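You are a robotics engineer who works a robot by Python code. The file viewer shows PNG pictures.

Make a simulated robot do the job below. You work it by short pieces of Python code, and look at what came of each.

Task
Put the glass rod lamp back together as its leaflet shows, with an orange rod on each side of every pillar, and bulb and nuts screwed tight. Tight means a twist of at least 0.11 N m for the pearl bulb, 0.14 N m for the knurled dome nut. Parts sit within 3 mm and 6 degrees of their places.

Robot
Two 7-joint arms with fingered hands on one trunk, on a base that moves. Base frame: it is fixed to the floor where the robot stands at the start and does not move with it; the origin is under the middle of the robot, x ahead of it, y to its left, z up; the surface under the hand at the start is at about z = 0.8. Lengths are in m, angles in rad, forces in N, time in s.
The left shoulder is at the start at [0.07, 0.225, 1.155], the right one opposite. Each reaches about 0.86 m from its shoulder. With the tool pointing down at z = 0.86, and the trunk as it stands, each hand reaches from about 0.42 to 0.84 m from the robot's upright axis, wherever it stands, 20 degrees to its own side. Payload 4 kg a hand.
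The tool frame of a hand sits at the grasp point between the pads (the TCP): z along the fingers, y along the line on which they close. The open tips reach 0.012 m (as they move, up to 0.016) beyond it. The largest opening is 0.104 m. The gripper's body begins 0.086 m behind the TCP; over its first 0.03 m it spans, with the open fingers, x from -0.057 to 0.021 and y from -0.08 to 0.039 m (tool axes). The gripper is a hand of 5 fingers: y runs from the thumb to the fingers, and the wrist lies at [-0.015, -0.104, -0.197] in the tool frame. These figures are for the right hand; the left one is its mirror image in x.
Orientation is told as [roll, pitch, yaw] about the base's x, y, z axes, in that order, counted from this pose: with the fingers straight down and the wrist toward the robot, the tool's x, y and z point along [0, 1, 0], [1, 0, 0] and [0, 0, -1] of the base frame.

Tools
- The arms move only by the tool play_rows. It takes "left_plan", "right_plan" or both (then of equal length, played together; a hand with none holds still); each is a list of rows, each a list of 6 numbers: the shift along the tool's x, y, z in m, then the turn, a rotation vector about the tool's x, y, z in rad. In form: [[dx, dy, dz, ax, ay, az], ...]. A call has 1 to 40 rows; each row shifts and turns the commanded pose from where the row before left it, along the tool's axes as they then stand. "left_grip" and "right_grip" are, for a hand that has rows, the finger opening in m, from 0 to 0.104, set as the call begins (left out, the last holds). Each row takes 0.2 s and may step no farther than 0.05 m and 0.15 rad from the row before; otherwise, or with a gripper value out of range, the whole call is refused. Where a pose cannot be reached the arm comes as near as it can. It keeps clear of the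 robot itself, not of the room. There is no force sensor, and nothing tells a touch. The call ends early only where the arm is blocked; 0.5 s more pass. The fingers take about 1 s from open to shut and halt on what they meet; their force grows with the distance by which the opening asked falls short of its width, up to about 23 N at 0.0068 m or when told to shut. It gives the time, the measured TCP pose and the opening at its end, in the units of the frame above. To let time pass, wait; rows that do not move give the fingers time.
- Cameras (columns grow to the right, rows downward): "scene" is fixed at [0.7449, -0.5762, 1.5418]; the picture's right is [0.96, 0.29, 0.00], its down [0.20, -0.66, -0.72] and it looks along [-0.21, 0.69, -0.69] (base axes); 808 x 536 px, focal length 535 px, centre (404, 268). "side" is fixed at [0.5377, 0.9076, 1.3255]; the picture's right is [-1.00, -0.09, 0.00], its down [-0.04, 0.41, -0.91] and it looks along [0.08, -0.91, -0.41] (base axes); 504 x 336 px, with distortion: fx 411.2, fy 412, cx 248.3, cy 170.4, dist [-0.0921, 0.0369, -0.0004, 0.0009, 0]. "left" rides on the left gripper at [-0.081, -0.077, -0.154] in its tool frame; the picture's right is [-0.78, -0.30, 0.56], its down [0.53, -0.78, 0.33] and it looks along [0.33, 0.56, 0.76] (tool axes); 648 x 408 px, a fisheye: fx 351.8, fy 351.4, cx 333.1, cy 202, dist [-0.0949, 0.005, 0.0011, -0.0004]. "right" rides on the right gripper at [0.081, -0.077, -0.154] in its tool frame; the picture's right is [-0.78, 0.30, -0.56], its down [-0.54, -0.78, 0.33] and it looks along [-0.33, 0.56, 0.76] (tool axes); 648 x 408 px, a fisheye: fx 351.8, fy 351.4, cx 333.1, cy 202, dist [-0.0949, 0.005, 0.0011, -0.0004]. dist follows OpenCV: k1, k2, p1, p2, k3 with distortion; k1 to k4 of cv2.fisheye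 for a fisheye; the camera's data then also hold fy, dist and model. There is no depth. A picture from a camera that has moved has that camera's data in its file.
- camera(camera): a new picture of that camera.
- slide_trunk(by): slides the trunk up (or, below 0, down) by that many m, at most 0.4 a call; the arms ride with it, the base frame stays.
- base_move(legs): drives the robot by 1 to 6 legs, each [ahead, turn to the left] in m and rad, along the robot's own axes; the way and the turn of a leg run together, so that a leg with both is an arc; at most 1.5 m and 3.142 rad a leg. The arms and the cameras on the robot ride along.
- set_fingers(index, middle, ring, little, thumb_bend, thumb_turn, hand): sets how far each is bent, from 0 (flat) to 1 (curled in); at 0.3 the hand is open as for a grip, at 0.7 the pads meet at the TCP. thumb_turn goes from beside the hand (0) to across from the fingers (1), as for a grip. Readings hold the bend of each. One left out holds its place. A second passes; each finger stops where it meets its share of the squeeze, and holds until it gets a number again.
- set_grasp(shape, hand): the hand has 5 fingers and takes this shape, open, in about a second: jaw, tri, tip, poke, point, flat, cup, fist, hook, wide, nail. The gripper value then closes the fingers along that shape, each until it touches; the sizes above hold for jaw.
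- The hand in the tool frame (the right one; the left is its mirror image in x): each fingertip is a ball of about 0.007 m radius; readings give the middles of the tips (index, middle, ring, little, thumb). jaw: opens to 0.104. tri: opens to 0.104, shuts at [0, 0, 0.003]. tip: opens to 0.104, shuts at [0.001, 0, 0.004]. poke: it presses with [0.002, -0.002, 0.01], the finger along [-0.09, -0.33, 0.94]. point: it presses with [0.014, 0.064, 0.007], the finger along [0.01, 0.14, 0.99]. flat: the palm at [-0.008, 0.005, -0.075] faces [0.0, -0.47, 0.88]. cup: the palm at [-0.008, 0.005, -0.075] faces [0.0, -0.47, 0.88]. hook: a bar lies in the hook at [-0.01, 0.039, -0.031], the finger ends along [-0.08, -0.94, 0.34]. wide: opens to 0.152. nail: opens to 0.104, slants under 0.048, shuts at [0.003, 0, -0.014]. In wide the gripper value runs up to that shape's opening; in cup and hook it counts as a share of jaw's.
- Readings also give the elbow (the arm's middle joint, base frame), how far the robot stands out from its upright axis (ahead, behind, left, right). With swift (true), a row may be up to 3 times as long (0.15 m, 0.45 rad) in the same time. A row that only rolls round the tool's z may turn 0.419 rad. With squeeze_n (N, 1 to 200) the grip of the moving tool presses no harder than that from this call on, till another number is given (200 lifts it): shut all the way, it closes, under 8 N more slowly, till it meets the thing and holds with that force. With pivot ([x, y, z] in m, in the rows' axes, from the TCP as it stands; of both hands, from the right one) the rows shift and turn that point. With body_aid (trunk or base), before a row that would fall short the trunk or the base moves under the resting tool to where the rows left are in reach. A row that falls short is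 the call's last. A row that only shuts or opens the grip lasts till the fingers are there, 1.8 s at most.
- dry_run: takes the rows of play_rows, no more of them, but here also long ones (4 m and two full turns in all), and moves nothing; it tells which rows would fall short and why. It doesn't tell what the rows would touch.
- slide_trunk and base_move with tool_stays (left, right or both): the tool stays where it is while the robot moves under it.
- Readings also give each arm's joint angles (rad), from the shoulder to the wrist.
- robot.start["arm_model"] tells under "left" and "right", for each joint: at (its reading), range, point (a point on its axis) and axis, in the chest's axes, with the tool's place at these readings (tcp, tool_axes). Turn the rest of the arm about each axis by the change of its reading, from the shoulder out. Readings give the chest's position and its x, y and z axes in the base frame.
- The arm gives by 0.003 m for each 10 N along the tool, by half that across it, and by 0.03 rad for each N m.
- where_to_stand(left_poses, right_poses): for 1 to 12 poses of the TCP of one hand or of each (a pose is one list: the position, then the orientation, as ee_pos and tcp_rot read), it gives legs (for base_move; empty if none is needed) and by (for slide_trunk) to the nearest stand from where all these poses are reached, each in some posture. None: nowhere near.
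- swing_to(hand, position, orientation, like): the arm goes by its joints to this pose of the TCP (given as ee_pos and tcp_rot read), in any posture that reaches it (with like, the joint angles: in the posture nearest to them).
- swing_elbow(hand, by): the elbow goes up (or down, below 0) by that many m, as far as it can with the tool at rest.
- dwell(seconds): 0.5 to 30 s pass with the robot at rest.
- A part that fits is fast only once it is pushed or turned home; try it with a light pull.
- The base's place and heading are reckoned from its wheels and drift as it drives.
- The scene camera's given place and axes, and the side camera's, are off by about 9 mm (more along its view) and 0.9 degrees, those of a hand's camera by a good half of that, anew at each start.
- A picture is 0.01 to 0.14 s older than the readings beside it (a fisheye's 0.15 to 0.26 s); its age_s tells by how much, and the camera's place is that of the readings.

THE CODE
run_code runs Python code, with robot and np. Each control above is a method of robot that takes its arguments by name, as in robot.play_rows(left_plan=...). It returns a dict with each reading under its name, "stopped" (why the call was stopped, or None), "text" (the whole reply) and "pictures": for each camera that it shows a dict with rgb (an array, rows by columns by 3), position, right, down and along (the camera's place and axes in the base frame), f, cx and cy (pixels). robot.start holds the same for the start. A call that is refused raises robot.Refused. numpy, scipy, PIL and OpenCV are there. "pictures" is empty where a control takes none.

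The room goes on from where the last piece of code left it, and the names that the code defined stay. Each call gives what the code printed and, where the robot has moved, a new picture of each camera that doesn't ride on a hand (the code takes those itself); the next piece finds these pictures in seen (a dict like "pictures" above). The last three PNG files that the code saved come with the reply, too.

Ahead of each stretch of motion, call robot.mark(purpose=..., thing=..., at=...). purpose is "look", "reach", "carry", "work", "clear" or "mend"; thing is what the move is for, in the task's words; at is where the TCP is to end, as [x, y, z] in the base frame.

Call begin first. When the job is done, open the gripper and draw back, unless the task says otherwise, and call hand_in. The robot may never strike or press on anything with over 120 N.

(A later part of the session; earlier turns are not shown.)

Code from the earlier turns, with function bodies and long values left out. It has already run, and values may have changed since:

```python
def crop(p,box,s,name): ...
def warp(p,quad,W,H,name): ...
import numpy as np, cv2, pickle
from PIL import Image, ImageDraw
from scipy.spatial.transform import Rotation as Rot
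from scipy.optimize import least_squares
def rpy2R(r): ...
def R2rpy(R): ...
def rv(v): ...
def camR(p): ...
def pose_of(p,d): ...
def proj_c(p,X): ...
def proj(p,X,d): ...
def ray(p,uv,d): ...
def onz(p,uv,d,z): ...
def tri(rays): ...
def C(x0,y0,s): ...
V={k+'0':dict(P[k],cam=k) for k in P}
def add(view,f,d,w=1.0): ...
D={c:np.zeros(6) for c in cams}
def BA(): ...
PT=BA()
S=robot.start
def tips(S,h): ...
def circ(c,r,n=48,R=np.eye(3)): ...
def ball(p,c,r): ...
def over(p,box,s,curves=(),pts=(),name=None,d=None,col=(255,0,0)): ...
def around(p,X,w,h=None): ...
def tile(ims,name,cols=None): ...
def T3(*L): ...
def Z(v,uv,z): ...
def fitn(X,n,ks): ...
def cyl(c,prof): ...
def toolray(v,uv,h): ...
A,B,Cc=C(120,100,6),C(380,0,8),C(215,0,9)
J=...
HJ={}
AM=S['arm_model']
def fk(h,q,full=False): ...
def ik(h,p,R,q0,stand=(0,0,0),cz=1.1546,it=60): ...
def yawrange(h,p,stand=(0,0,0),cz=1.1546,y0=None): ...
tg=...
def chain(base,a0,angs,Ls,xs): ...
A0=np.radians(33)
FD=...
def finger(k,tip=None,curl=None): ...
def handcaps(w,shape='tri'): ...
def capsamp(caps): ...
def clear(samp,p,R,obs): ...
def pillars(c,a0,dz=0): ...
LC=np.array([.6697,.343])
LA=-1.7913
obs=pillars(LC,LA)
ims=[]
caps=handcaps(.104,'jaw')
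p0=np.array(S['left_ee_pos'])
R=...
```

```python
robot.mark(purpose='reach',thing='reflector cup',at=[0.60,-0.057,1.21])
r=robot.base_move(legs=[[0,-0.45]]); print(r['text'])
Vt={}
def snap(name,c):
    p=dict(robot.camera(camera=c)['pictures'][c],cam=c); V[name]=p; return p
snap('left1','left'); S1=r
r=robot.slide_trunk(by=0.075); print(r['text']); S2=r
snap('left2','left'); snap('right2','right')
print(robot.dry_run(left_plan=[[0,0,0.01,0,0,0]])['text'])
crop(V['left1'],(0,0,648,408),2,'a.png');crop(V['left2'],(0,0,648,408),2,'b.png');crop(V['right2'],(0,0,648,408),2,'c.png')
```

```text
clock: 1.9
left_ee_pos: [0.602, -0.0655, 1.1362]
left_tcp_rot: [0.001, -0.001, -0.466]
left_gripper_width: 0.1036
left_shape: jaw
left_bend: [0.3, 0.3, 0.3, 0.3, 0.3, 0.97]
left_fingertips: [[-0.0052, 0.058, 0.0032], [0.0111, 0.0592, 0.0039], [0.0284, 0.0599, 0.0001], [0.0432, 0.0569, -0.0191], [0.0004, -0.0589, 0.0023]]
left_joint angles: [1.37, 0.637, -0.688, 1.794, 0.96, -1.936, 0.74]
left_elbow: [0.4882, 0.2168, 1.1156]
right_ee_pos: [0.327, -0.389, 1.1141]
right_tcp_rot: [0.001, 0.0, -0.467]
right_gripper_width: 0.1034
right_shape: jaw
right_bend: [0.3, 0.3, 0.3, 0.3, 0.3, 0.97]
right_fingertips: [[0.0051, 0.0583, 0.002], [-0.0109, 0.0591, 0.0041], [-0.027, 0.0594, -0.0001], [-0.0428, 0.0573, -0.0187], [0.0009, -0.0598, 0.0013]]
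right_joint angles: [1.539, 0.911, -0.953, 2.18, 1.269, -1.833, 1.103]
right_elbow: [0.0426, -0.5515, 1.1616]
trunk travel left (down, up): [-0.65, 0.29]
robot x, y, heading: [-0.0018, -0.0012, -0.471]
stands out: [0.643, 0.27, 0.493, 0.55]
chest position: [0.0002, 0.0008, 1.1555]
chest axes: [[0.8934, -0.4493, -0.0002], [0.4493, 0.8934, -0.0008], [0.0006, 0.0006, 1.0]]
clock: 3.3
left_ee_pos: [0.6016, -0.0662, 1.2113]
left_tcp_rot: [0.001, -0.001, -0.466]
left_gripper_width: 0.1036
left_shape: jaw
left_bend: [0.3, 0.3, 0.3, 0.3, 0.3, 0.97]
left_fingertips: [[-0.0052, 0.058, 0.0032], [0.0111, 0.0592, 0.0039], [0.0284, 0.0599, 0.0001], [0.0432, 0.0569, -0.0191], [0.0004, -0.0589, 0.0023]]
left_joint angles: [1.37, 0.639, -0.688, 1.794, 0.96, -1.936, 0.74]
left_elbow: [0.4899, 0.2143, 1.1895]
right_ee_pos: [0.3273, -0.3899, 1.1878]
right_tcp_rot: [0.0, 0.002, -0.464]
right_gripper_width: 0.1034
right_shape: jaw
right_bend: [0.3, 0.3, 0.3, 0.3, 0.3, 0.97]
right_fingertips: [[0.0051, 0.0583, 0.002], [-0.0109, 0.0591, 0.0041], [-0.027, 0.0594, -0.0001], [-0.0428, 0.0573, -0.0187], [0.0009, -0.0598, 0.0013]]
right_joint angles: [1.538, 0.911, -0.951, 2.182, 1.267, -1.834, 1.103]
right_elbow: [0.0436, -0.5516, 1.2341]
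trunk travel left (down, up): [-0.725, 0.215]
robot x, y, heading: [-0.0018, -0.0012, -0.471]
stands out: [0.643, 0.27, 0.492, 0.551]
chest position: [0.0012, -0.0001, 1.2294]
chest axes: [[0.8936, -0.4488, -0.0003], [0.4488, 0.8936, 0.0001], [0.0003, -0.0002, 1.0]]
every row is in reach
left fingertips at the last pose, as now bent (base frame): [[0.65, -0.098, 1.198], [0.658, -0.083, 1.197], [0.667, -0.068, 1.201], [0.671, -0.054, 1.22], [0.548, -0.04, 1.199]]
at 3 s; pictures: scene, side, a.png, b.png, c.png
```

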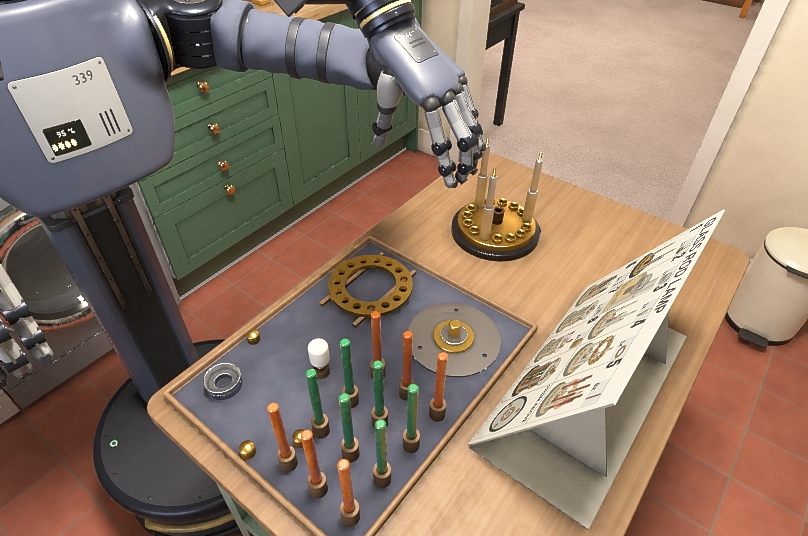

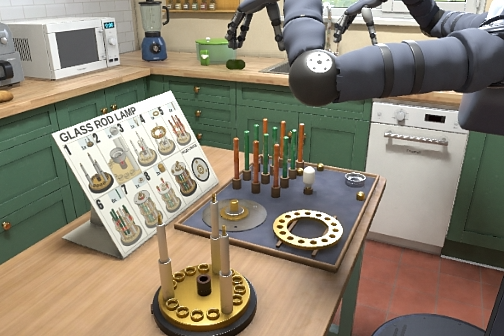

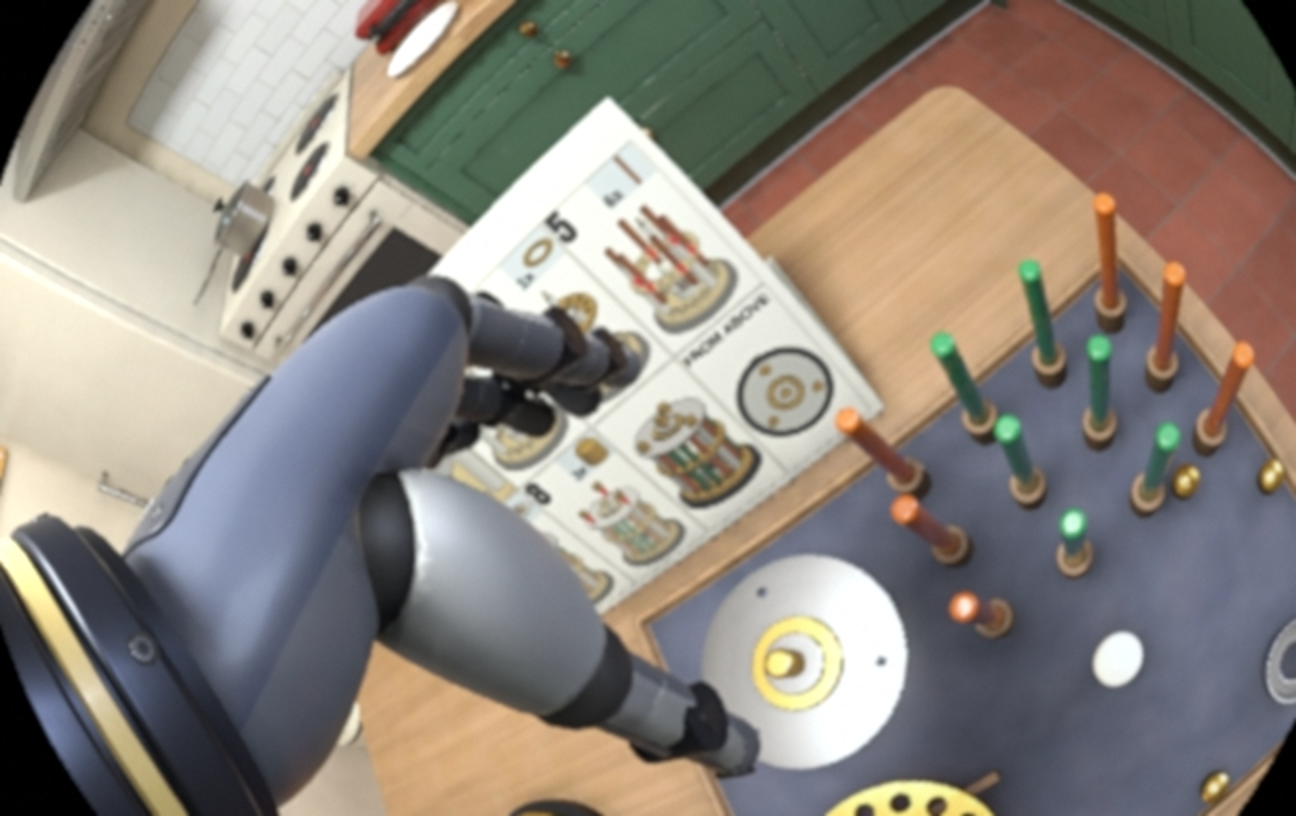

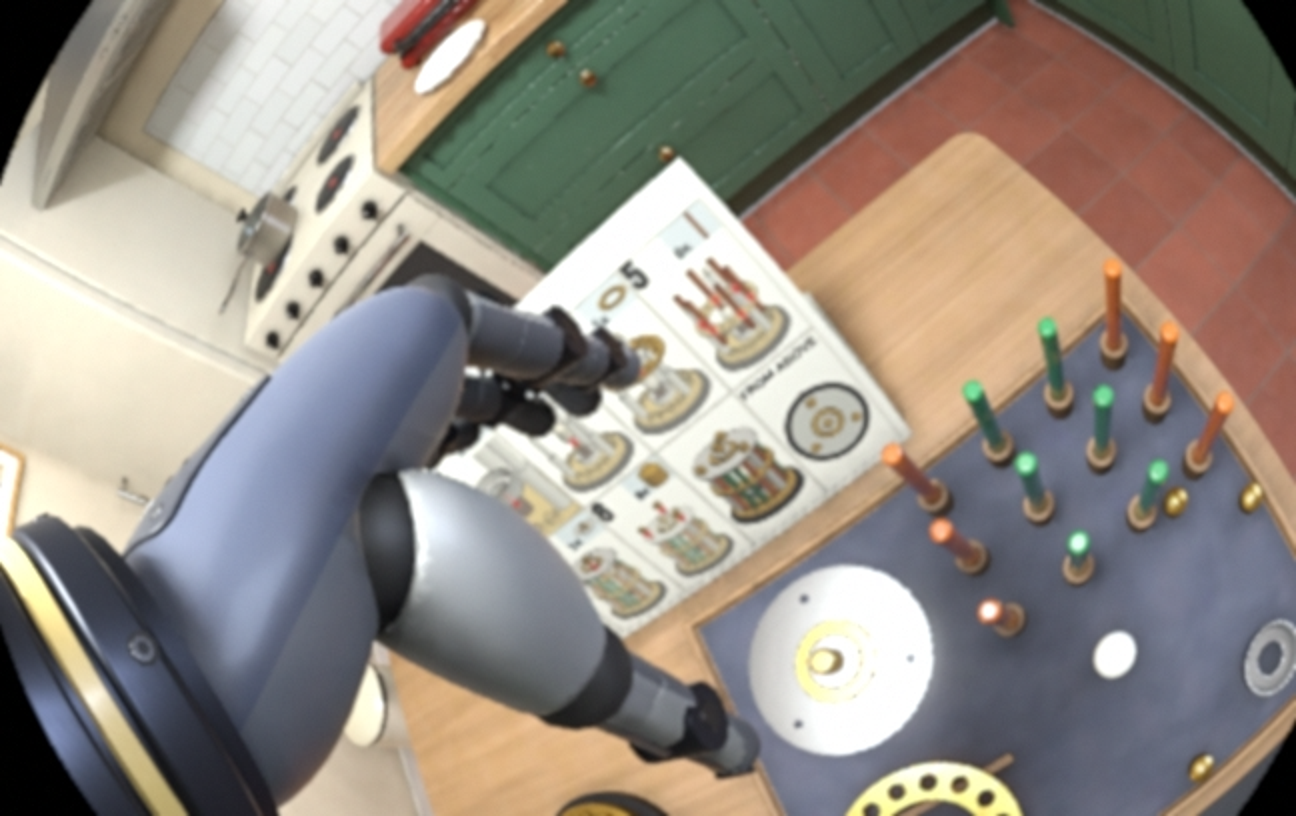

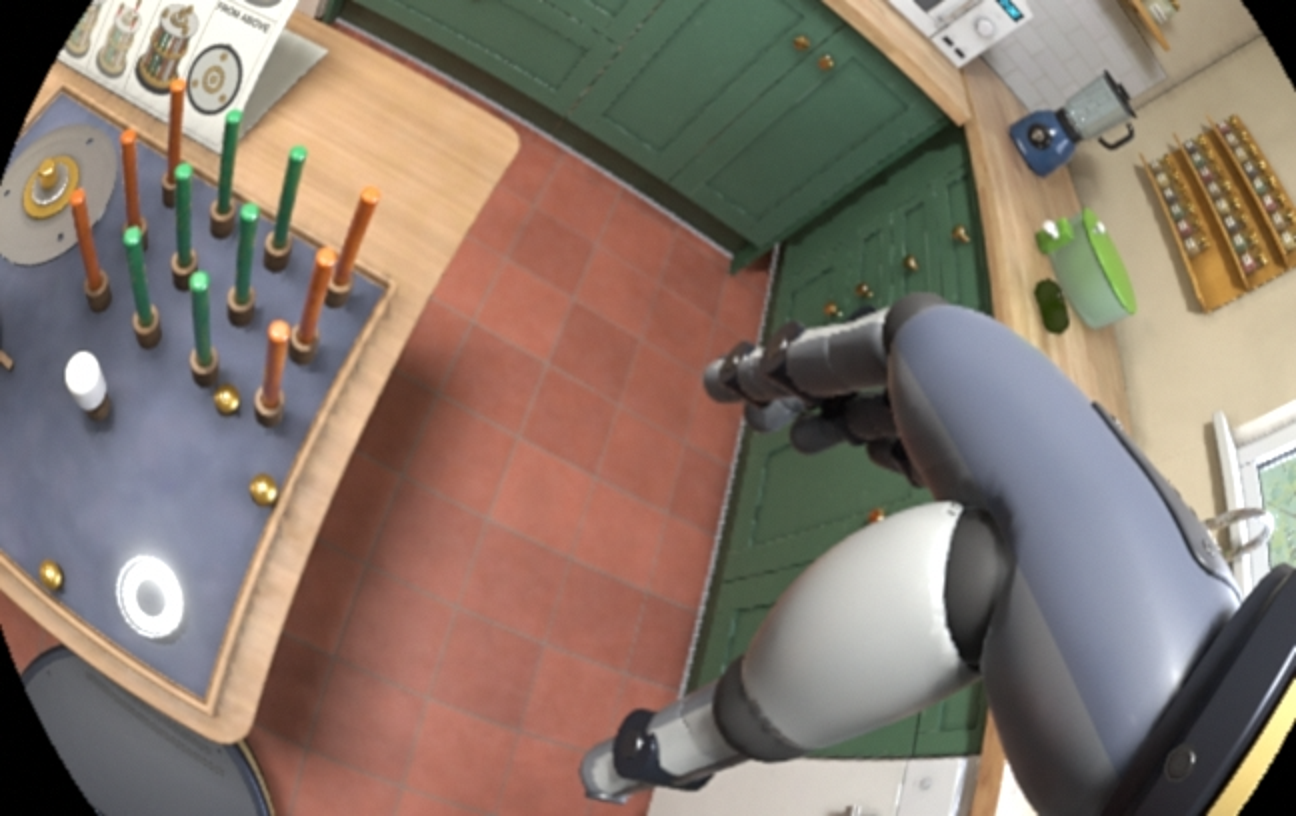

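```python
lib2 = r'''
from scipy.ndimage import map_coordinates, gaussian_filter
def frame_z(a):
    a=np.array(a,float); a/=np.linalg.norm(a); x=np.array([1.,0,0]); x=x-a*(x@a); x/=np.linalg.norm(x); return np.array([x,np.cross(a,x),a]).T
# primitives: ('c',centre,r,axis,part,n) circle ; ('s',p0,p1,r,n) cylinder silhouette ; ('l',p0,p1,n) line
def Ci(c,r,part='all',n=24,ax=(0,0,1)): return ('c',np.array(c,float),r,np.array(ax,float),part,n)
def Si(p0,p1,r,n=10,r1=None): return ('s',np.array(p0,float),np.array(p1,float),r,n,r if r1 is None else r1)
def samples(prims,cam):
    X=[];T=[]
    for q in prims:
        if q[0]=='c':
            _,c,r,ax,part,n=q; F=frame_z(ax); v=(cam-c)@F; a0=np.arctan2(v[1],v[0])
            if part=='all': a=np.linspace(0,2*np.pi,n,endpoint=False)
            elif part=='near': a=a0+np.linspace(-1.45,1.45,n)
            elif part=='far': a=a0+np.pi+np.linspace(-1.45,1.45,n)
            else: a=np.linspace(part[0],part[1],n)
            X.append(c+np.c_[r*np.cos(a),r*np.sin(a),0*a]@F.T); T.append(np.c_[-np.sin(a),np.cos(a),0*a]@F.T)
        elif q[0]=='s':
            _,p0,p1,r,n,r1=q; ax=(p1-p0)/np.linalg.norm(p1-p0); v=cam-p0; v=v-ax*(v@ax); dd=np.linalg.norm(v); v/=dd; w=np.cross(ax,v); s=min(r/dd,.99)
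            t=np.linspace(0,1,n)[:,None]
            for sg in(1,-1):
                X.append(p0+t*(p1-p0)+(r+t*(r1-r))*(s*v+sg*np.sqrt(1-s*s)*w)); T.append(np.tile(ax*sg,(n,1)))
        elif q[0]=='l':
            _,p0,p1,n=q; t=np.linspace(0,1,n)[:,None]; X.append(p0+t*(p1-p0)); T.append(np.tile((p1-p0)/np.linalg.norm(p1-p0),(n,1)))
    return np.vstack(X),np.vstack(T)
def occl(X,cam,cyls):
    m=np.zeros(len(X),bool); d=cam-X
    for (x,y,r,z0,z1) in cyls:
        o=X[:,:2]-[x,y]; a=(d[:,:2]**2).sum(1); b=(o*d[:,:2]).sum(1); c=(o**2).sum(1)-r*r
        disc=b*b-a*c; ok=(disc>0)&(np.sqrt((o**2).sum(1))>r+0.0004); s=np.sqrt(np.maximum(disc,0)); t0=(-b-s)/a; t1=(-b+s)/a
        za=X[:,2]+np.maximum(t0,0)*d[:,2]; zb=X[:,2]+t1*d[:,2]
        m|=ok&(t1>0)&(za<z1)&(zb>z0)
    return m
def prep(p):
    if 'lab' not in p:
        p['lab']=gaussian_filter(cv2.cvtColor(p['rgb'].astype(np.float32)/255,cv2.COLOR_RGB2Lab),(0.5,0.5,0))*np.float32([1,1.3,1.3])
    return p['lab']
def find_edges(p,uv,nn,rng,thr=1.5):
    im=prep(p); s=np.arange(-rng-.5,rng+.51,.25); tt=np.c_[-nn[:,1],nn[:,0]]; prof=0
    for k in(-.7,0,.7):
        Q=uv[:,None,:]+s[None,:,None]*nn[:,None,:]+k*tt[:,None,:]-.5
        prof=prof+np.stack([map_coordinates(im[...,c],[Q[...,1],Q[...,0]],order=1,mode='nearest') for c in range(3)],-1)/3
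    g=np.linalg.norm(prof[:,4:]-prof[:,:-4],axis=2); ss=s[2:-2]
    loc=(g[:,1:-1]>=g[:,:-2])&(g[:,1:-1]>=g[:,2:])
    sc=np.where(loc,g[:,1:-1]*np.exp(-.5*(ss[1:-1]/(0.8*rng))**2),0); i=sc.argmax(1)+1; j=np.arange(len(uv))
    a,b,c=g[j,i-1],g[j,i],g[j,i+1]; off=ss[i]+.25*np.clip(.5*(a-c)/(a-2*b+c-1e-9),-1,1)
    H,W=im.shape[:2]; ok=(sc.max(1)>0)&(b>thr)&(uv[:,0]>3)&(uv[:,0]<W-3)&(uv[:,1]>3)&(uv[:,1]<H-3)
    if p.get('model')=='fisheye': ok&=np.hypot(uv[:,0]-p['cx'],uv[:,1]-p['cy'])<345
    if p.get('mask') is not None:
        ok&=~p['mask'][np.clip(uv[:,1].astype(int),0,H-1),np.clip(uv[:,0].astype(int),0,W-1)]
    return off,ok,b
def efit(items,x0,sig,rngs=(4,2.5,1.5,1.5),extra=None,verb=True):
    """items: list of (view p, fn(x)->(c,R,prims), occluders). x scaled by sig (prior)."""
    x=np.array(x0,float); x0=x.copy(); sig=np.array(sig,float)
    for rng in rngs:
        M=[]
        for p,fn,oc in items:
            c,R,pr=fn(x); X,T=samples(pr,c); uv=proj_c(p,(X-c)@R); t=proj_c(p,(X+1e-4*T-c)@R)-uv; t/=np.linalg.norm(t,axis=1)[:,None]+1e-12
            nn=np.c_[t[:,1],-t[:,0]]; off,ok,st=find_edges(p,uv,nn,rng)
            if oc is not None and len(oc): ok&=~occl(X,c,oc)
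            M.append((uv+off[:,None]*nn,nn,ok))
        def res(y):
            xx=x0+y*sig; r=[]
            for (p,fn,oc),(e,nn,ok) in zip(items,M):
                c,R,pr=fn(xx); X,T=samples(pr,c); d=((proj_c(p,(X[ok]-c)@R)-e[ok])*nn[ok]).sum(1)
                k=0.25*rng; r.append(np.sign(d)*k*np.sqrt(np.log1p((d/k)**2))/0.4)
            r.append(y)
            if extra: r.append(extra(xx))
            return np.concatenate(r)
        s=least_squares(res,(x-x0)/sig,diff_step=None,max_nfev=12); x=x0+s.x*sig
    sd=np.sqrt(np.diag(np.linalg.inv(s.jac.T@s.jac)))*sig
    info=[]
    for (p,fn,oc),(e,nn,ok) in zip(items,M):
        c,R,pr=fn(x); X,T=samples(pr,c); d=((proj_c(p,(X[ok]-c)@R)-e[ok])*nn[ok]).sum(1); info.append((int(ok.sum()),round(float(np.median(np.abs(d))),2) if ok.sum() else None))
    if verb: print('  fit',info)
    return x,sd
def cam_of(p):
    if 'W' in p: return p['W']
    return pose_of(p,D[p['cam']])
def pj(p,X):
    c,R=cam_of(p); return proj_c(p,(np.atleast_2d(X)-c)@R)
def rayW(p,uv):
    c,R=cam_of(p); q=dict(p,position=c,right=R[:,0],down=R[:,1],along=R[:,2]); return ray(q,uv,np.zeros(6))
def show(p,X,w,h,s,prims=(),pts=(),prims2=()):
    u,v=pj(p,X)[0] if len(X)==3 else X; box=[int(u-w/2),int(v-h/2)]; box+=[box[0]+w,box[1]+h]
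    im=Image.fromarray(p['rgb']).crop(box); im=im.resize((int(w*s),int(h*s)),Image.BICUBIC); dr=ImageDraw.Draw(im)
    for pr,col in((prims,(255,0,255)),(prims2,(0,255,255))):
        if len(pr):
            for a,b in (pj(p,samples(pr,cam_of(p)[0])[0])-box[:2])*s: dr.rectangle([a-1,b-1,a+.5,b+.5],fill=col)
    for Y in pts:
        a,b=((pj(p,Y)-box[:2])*s)[0]; dr.line([a-6,b,a+6,b],fill=(0,255,255)); dr.line([a,b-6,a,b+6],fill=(0,255,255))
    dr.text((2,2),f'{box[0]},{box[1]} x{s}',fill=(255,255,0))
    return im
'''
open('lib2.py','w').write(lib2); exec(lib2)
RODS=[k for k in PT if k[0] in 'OG' and len(k)==3]
def v3(c,z): return np.array([c[0],c[1],z])
def rodprims(k,rr=.0066):
    c=PT[k]; return [Si(v3(c,.842),v3(c,.952),rr,8),Ci(v3(c,.9555),rr*.97,'far',7),Ci(v3(c,.811),.0125,'near',6)]
LID=np.array([0.6528,0.0213,1.7273]); RING=np.array([0.4727,0.092,0.4705])
def lidprims(q,z=.813,R=np.eye(3)):
    c=v3(q,z); ax=R[:,2]
    return [Ci(c,.0815,'all',60,ax),Ci(c+.004*ax,.036,'all',24,ax)]+[Ci(c+R@[.064*np.cos(q[2]+k*2*np.pi/3),.064*np.sin(q[2]+k*2*np.pi/3),0],.0035,'all',8,ax) for k in range(3)]
def ringprims(q,z=.8246,R=np.eye(3)):
    c=v3(q,z); ax=R[:,2]
    return [Ci(c,.080,'far',24,ax),Ci(c-.007*ax,.080,'near',24,ax),Ci(c,.048,'near',16,ax)]+[Ci(c+R@[.064*np.cos(q[2]+k*2*np.pi/15),.064*np.sin(q[2]+k*2*np.pi/15),0],.0075,'near',6,ax) for k in range(15)]
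hm=np.zeros((408,648),np.uint8)
cv2.fillPoly(hm,[np.array([[0,250],[80,235],[130,175],[205,135],[240,138],[325,165],[325,205],[270,225],[240,240],[320,315],[385,355],[385,395],[265,372],[190,335],[140,408],[0,408]])],1)
HM={'left':hm>0,'right':(hm[:,::-1]>0)}
present=set(RODS)|{'lid','ring'}
def static():
    pr=[]; oc=[]
    for k in RODS:
        if k in present: pr+=rodprims(k); oc.append((*PT[k][:2],.0075,.81,.958))
        else: pr+=[Ci(v3(PT[k],.811),.0125,'near',6),Ci(v3(PT[k],.834),.0125,'far',6)]
    if 'lid' in present: pr+=lidprims(LID)
    if 'ring' in present: pr+=ringprims(RING)
    return pr,oc
def locate(p,pr=None,oc=None,rngs=(6,3,1.5,1.5),mask=True,piv=None):
    if pr is None: pr,oc=static()
    if mask and 'mask' not in p: p['mask']=HM.get(p['cam'])
    c0,Rc=cam_of(p)
    fn=lambda x:(c0+x[:3],rv(x[3:6])@Rc,pr)
    x,sd=efit([(p,fn,oc)],np.zeros(6),[.004]*3+[.008]*3,rngs); p['W']=fn(x)[:2]; return x,sd
for v in ['left1','left2','right2']:
    print(v,*locate(V[v]))
pr,oc=static()
show(V['left1'],(480,250),330,320,4,pr).save('a.png'); show(V['right2'],(110,150),220,260,5,pr).save('b.png'); show(V['scene0'],(380,385),270,290,4.5,pr).save('c.png')
```

```text
fit [(426, 0.35)]
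left1 [-0.005   0.0003 -0.0022  0.0013 -0.0088  0.0098] [0.0004 0.0003 0.0002 0.0008 0.0008 0.0005]
  fit [(474, 0.32)]
left2 [-0.0052  0.0057 -0.0008 -0.001  -0.0052  0.0103] [0.0005 0.0004 0.0003 0.0009 0.001  0.0005]
  fit [(411, 0.28)]
right2 [-0.0028  0.001  -0.0026  0.0028 -0.0105  0.0107] [0.0005 0.0005 0.0005 0.0009 0.0011 0.0007]
at 3 s; pictures: a.png, b.png, c.png
```

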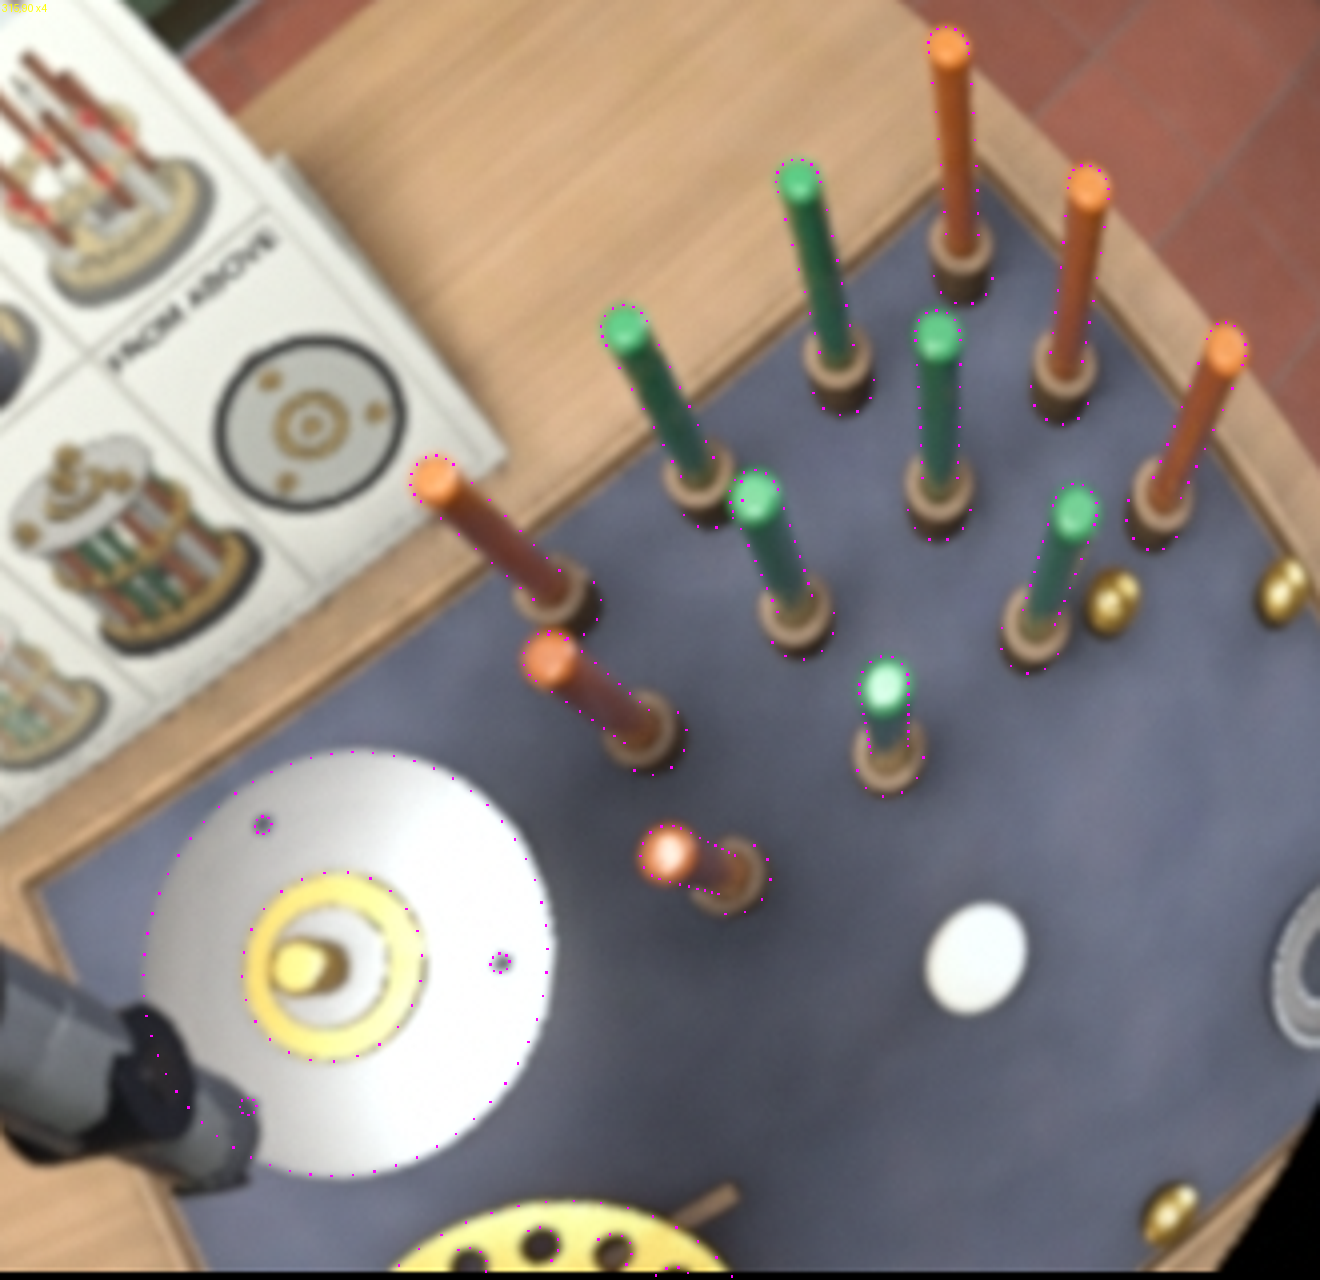

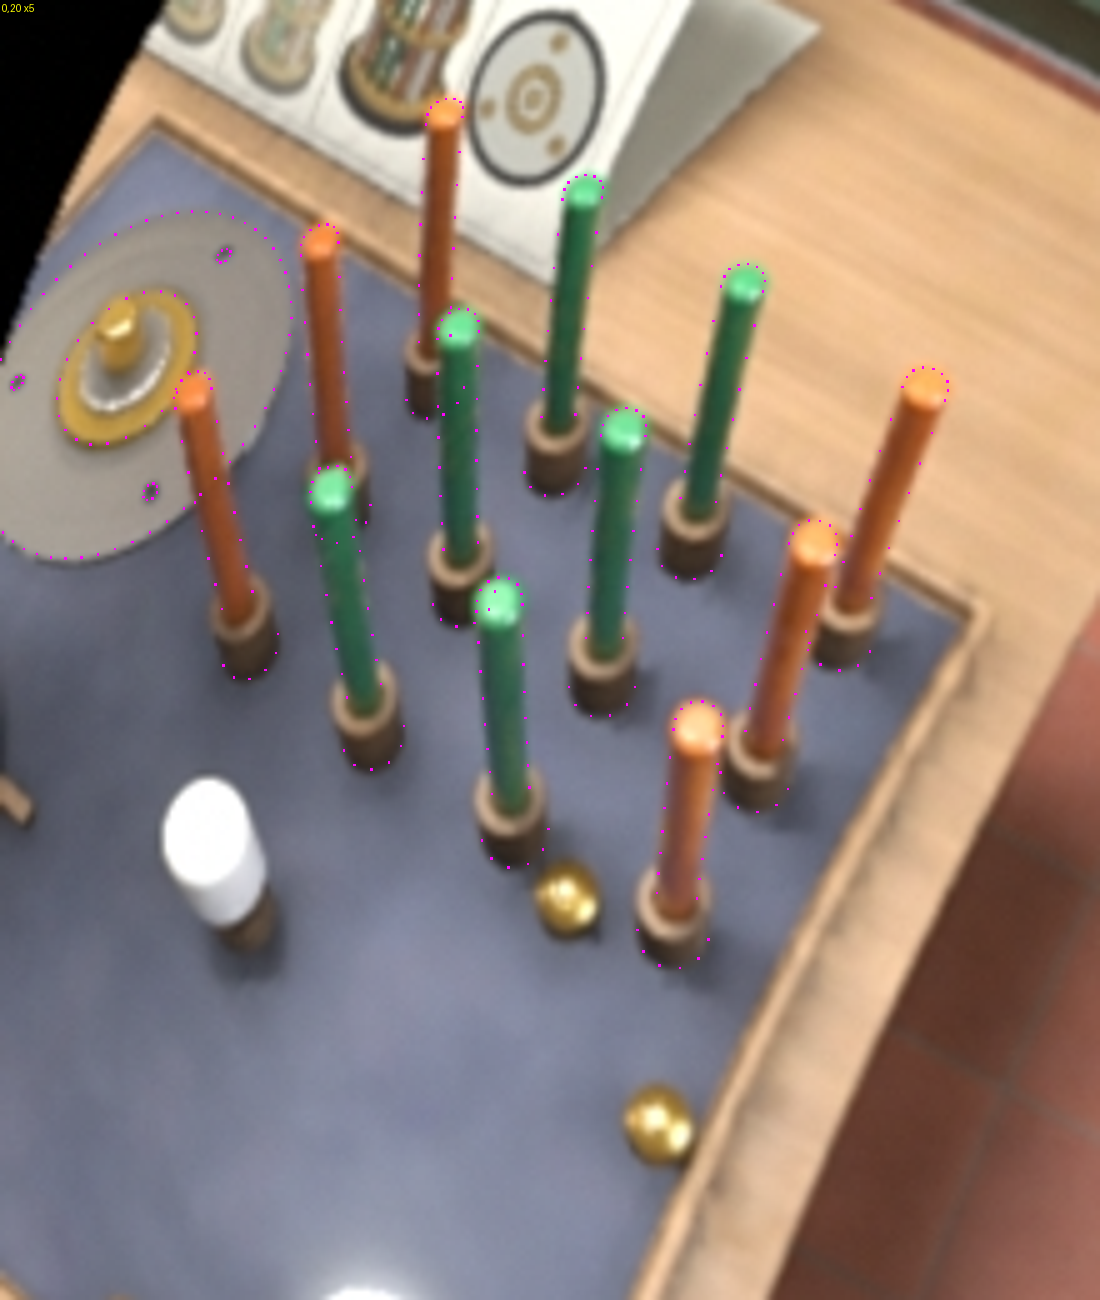

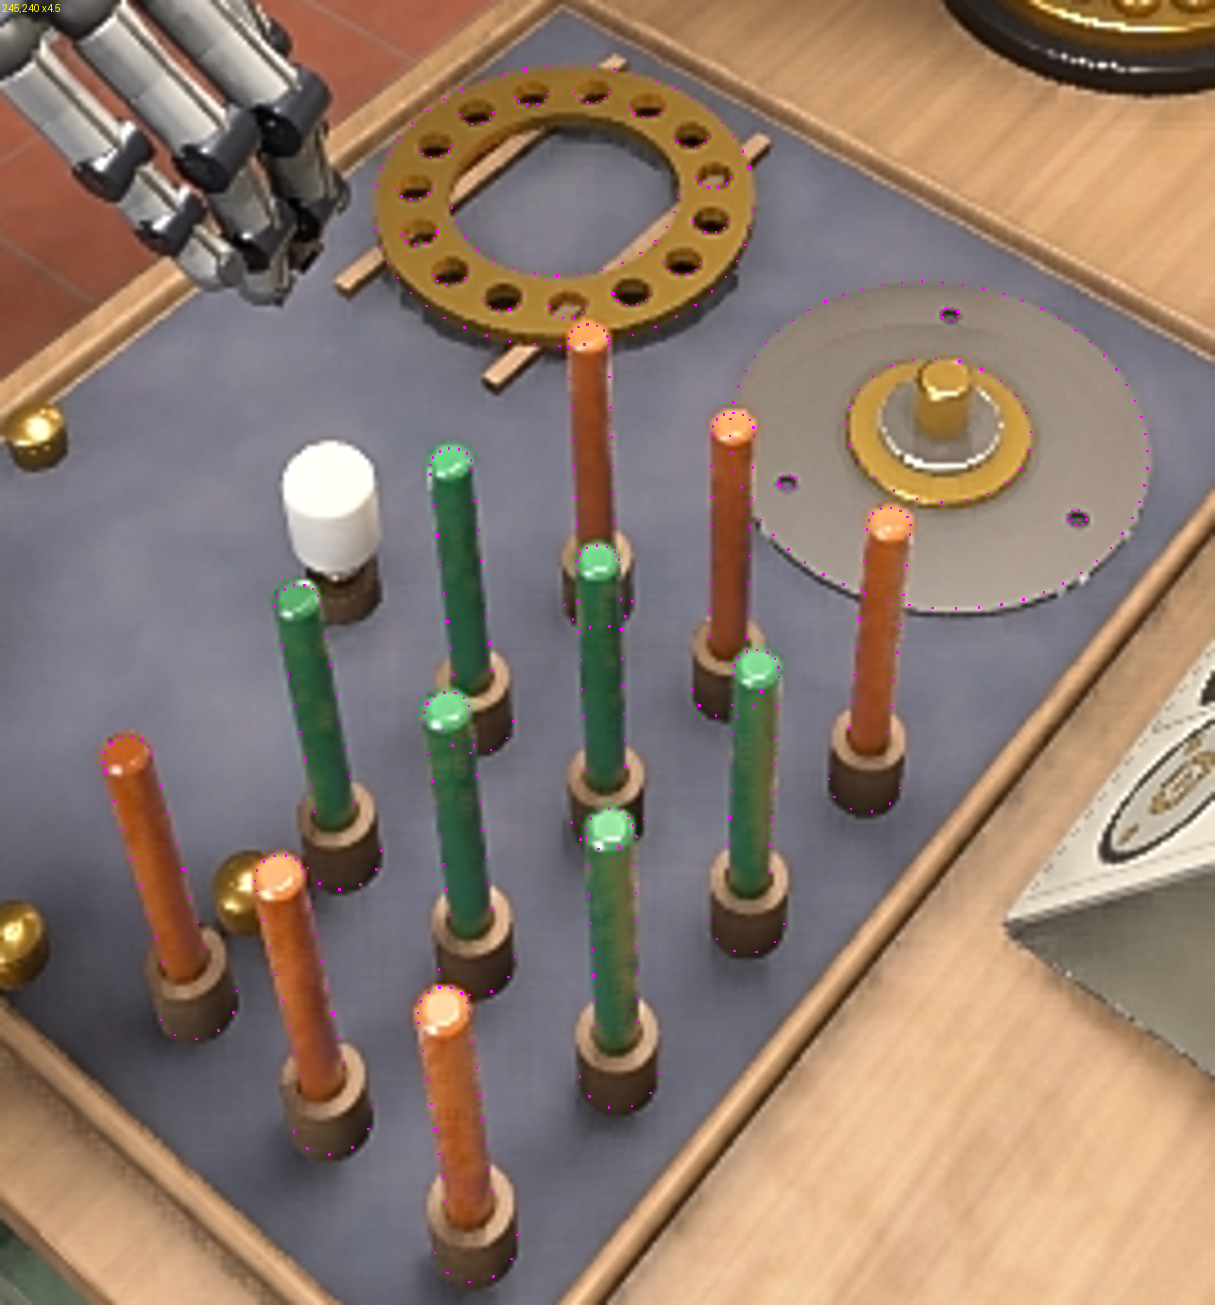

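```python
import time
snap('left2b','left'); print('same picture?',np.abs(V['left2b']['rgb'].astype(int)-V['left2']['rgb']).mean(),V['left2b']['age_s'],V['left2']['age_s']); print(locate(V['left2b']))
for c in ['scene','side']: snap(c+'2',c)
for v in ['left0','right0']: V[v]['mask']=HM[V[v]['cam']]
def fitobj(views,model,x0,sig,rngs=(3,2,1.5,1.2),oc=None):
    items=[(V[v],(lambda x,p=V[v]:(*cam_of(p),model(x))),oc) for v in views]
    return efit(items,x0,sig,rngs)
def basem(x):
    c=x[:2]; a=x[2]
    pr=[Ci(v3(c,x[3]),x[4],'near',30),Ci(v3(c,x[5]),x[4],'far',30),Ci(v3(c,x[6]),x[7],'far',24),Ci(v3(c,x[8]),x[7],'near',24),Ci(v3(c,x[9]),x[10],'far',8),Ci(v3(c,x[6]),x[10],'near',8),Si(v3(c,.84),v3(c,.858),x[10],4),Ci(v3(c,x[9]),x[11],'all',10)]
    for k in range(3):
        q=c+.064*np.array([np.cos(a+k*2*np.pi/3),np.sin(a+k*2*np.pi/3)])
        pr+=[Si(v3(q,.84),v3(q,.906),x[12],10),Si(v3(q,.918),v3(q,.98),x[13],10),Si(v3(q,.988),v3(q,.999),x[14],3)]
    return pr
ocb=[(o[1],o[2],o[3],.83,o[4]) for o in pillars(LC,LA)]
xb,sd=fitobj(['scene0','side0','left0'],basem,[*LC,LA,.805,.095,.818,.8325,.083,.82,.862,.012,.007,.0095,.0065,.0028],[.002,.002,.02]+[.003]*12,oc=ocb); print(xb,sd)
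def cupm(x): return [Ci(v3(x,x[2]),x[3],'far',16),Ci(v3(x,x[4]),x[5],'near',16),Ci(v3(x,x[6]),x[7],'near',10)]
xc,sd=fitobj(['scene2','side2','right0','right2','left2b'],cupm,[.321,-.1865,.829,.0295,.812,.028,.817,.0135],[.002]*8); print(xc,sd)
def bulbm(x): return [Si(v3(x,.848),v3(x,.872),x[2],6)]
xu,sd=fitobj(['scene2','side2','right2'],bulbm,[.4617,-.1171,.0165],[.002]*3); print(xu,sd)
tile([show(V[v],v3(LC,.89),150,170,5,basem(xb)) for v in ['scene0','side0']],'a.png')
bp=[Ci(v3(xu,z),r,'all',24) for z,r in [(.875,xu[2]),(.847,xu[2]),(.884,.010),(.836,.010),(.822,.012),(.81,.012)]]
tile([show(V[v],v3(xc,.82),50,50,9,cupm(xc)) for v in ['scene2','side2','right2']]+[show(V[v],v3(xu,.85),50,50,9,bp,pts=[v3(xu,.888)]) for v in ['scene2','side2','right2']],'b.png',3)
```

```text
same picture? 5.781764403292181 0.255 0.255
  fit [(474, 0.32)]
(array([-0.0053,  0.0059, -0.0006, -0.0012, -0.0055,  0.01  ]), array([0.0005, 0.0004, 0.0003, 0.0009, 0.001 , 0.0005]))
  fit [(246, 0.19), (230, 0.2), (187, 0.22)]
[ 0.6698  0.3432 -1.7914  0.802   0.0943  0.8177  0.8326  0.0821  0.8179  0.8626  0.0122  0.0068  0.0103  0.0069  0.0023] [0.     0.0001 0.001  0.0004 0.0002 0.0004 0.0003 0.0002 0.0003 0.0003 0.0001 0.0002 0.0001 0.0001 0.0002]
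  fit [(40, 0.21), (41, 0.2), (26, 0.31), (38, 0.25), (23, 0.2)]
[ 0.3213 -0.1861  0.8299  0.0293  0.8074  0.0274  0.8188  0.0129] [0.0001 0.0001 0.0004 0.0002 0.0004 0.0002 0.0005 0.0002]
  fit [(12, 0.19), (12, 0.2), (10, 0.13)]
[ 0.4611 -0.1158  0.0159] [0.0002 0.0003 0.0002]
at 3 s; pictures: a.png, b.png
```

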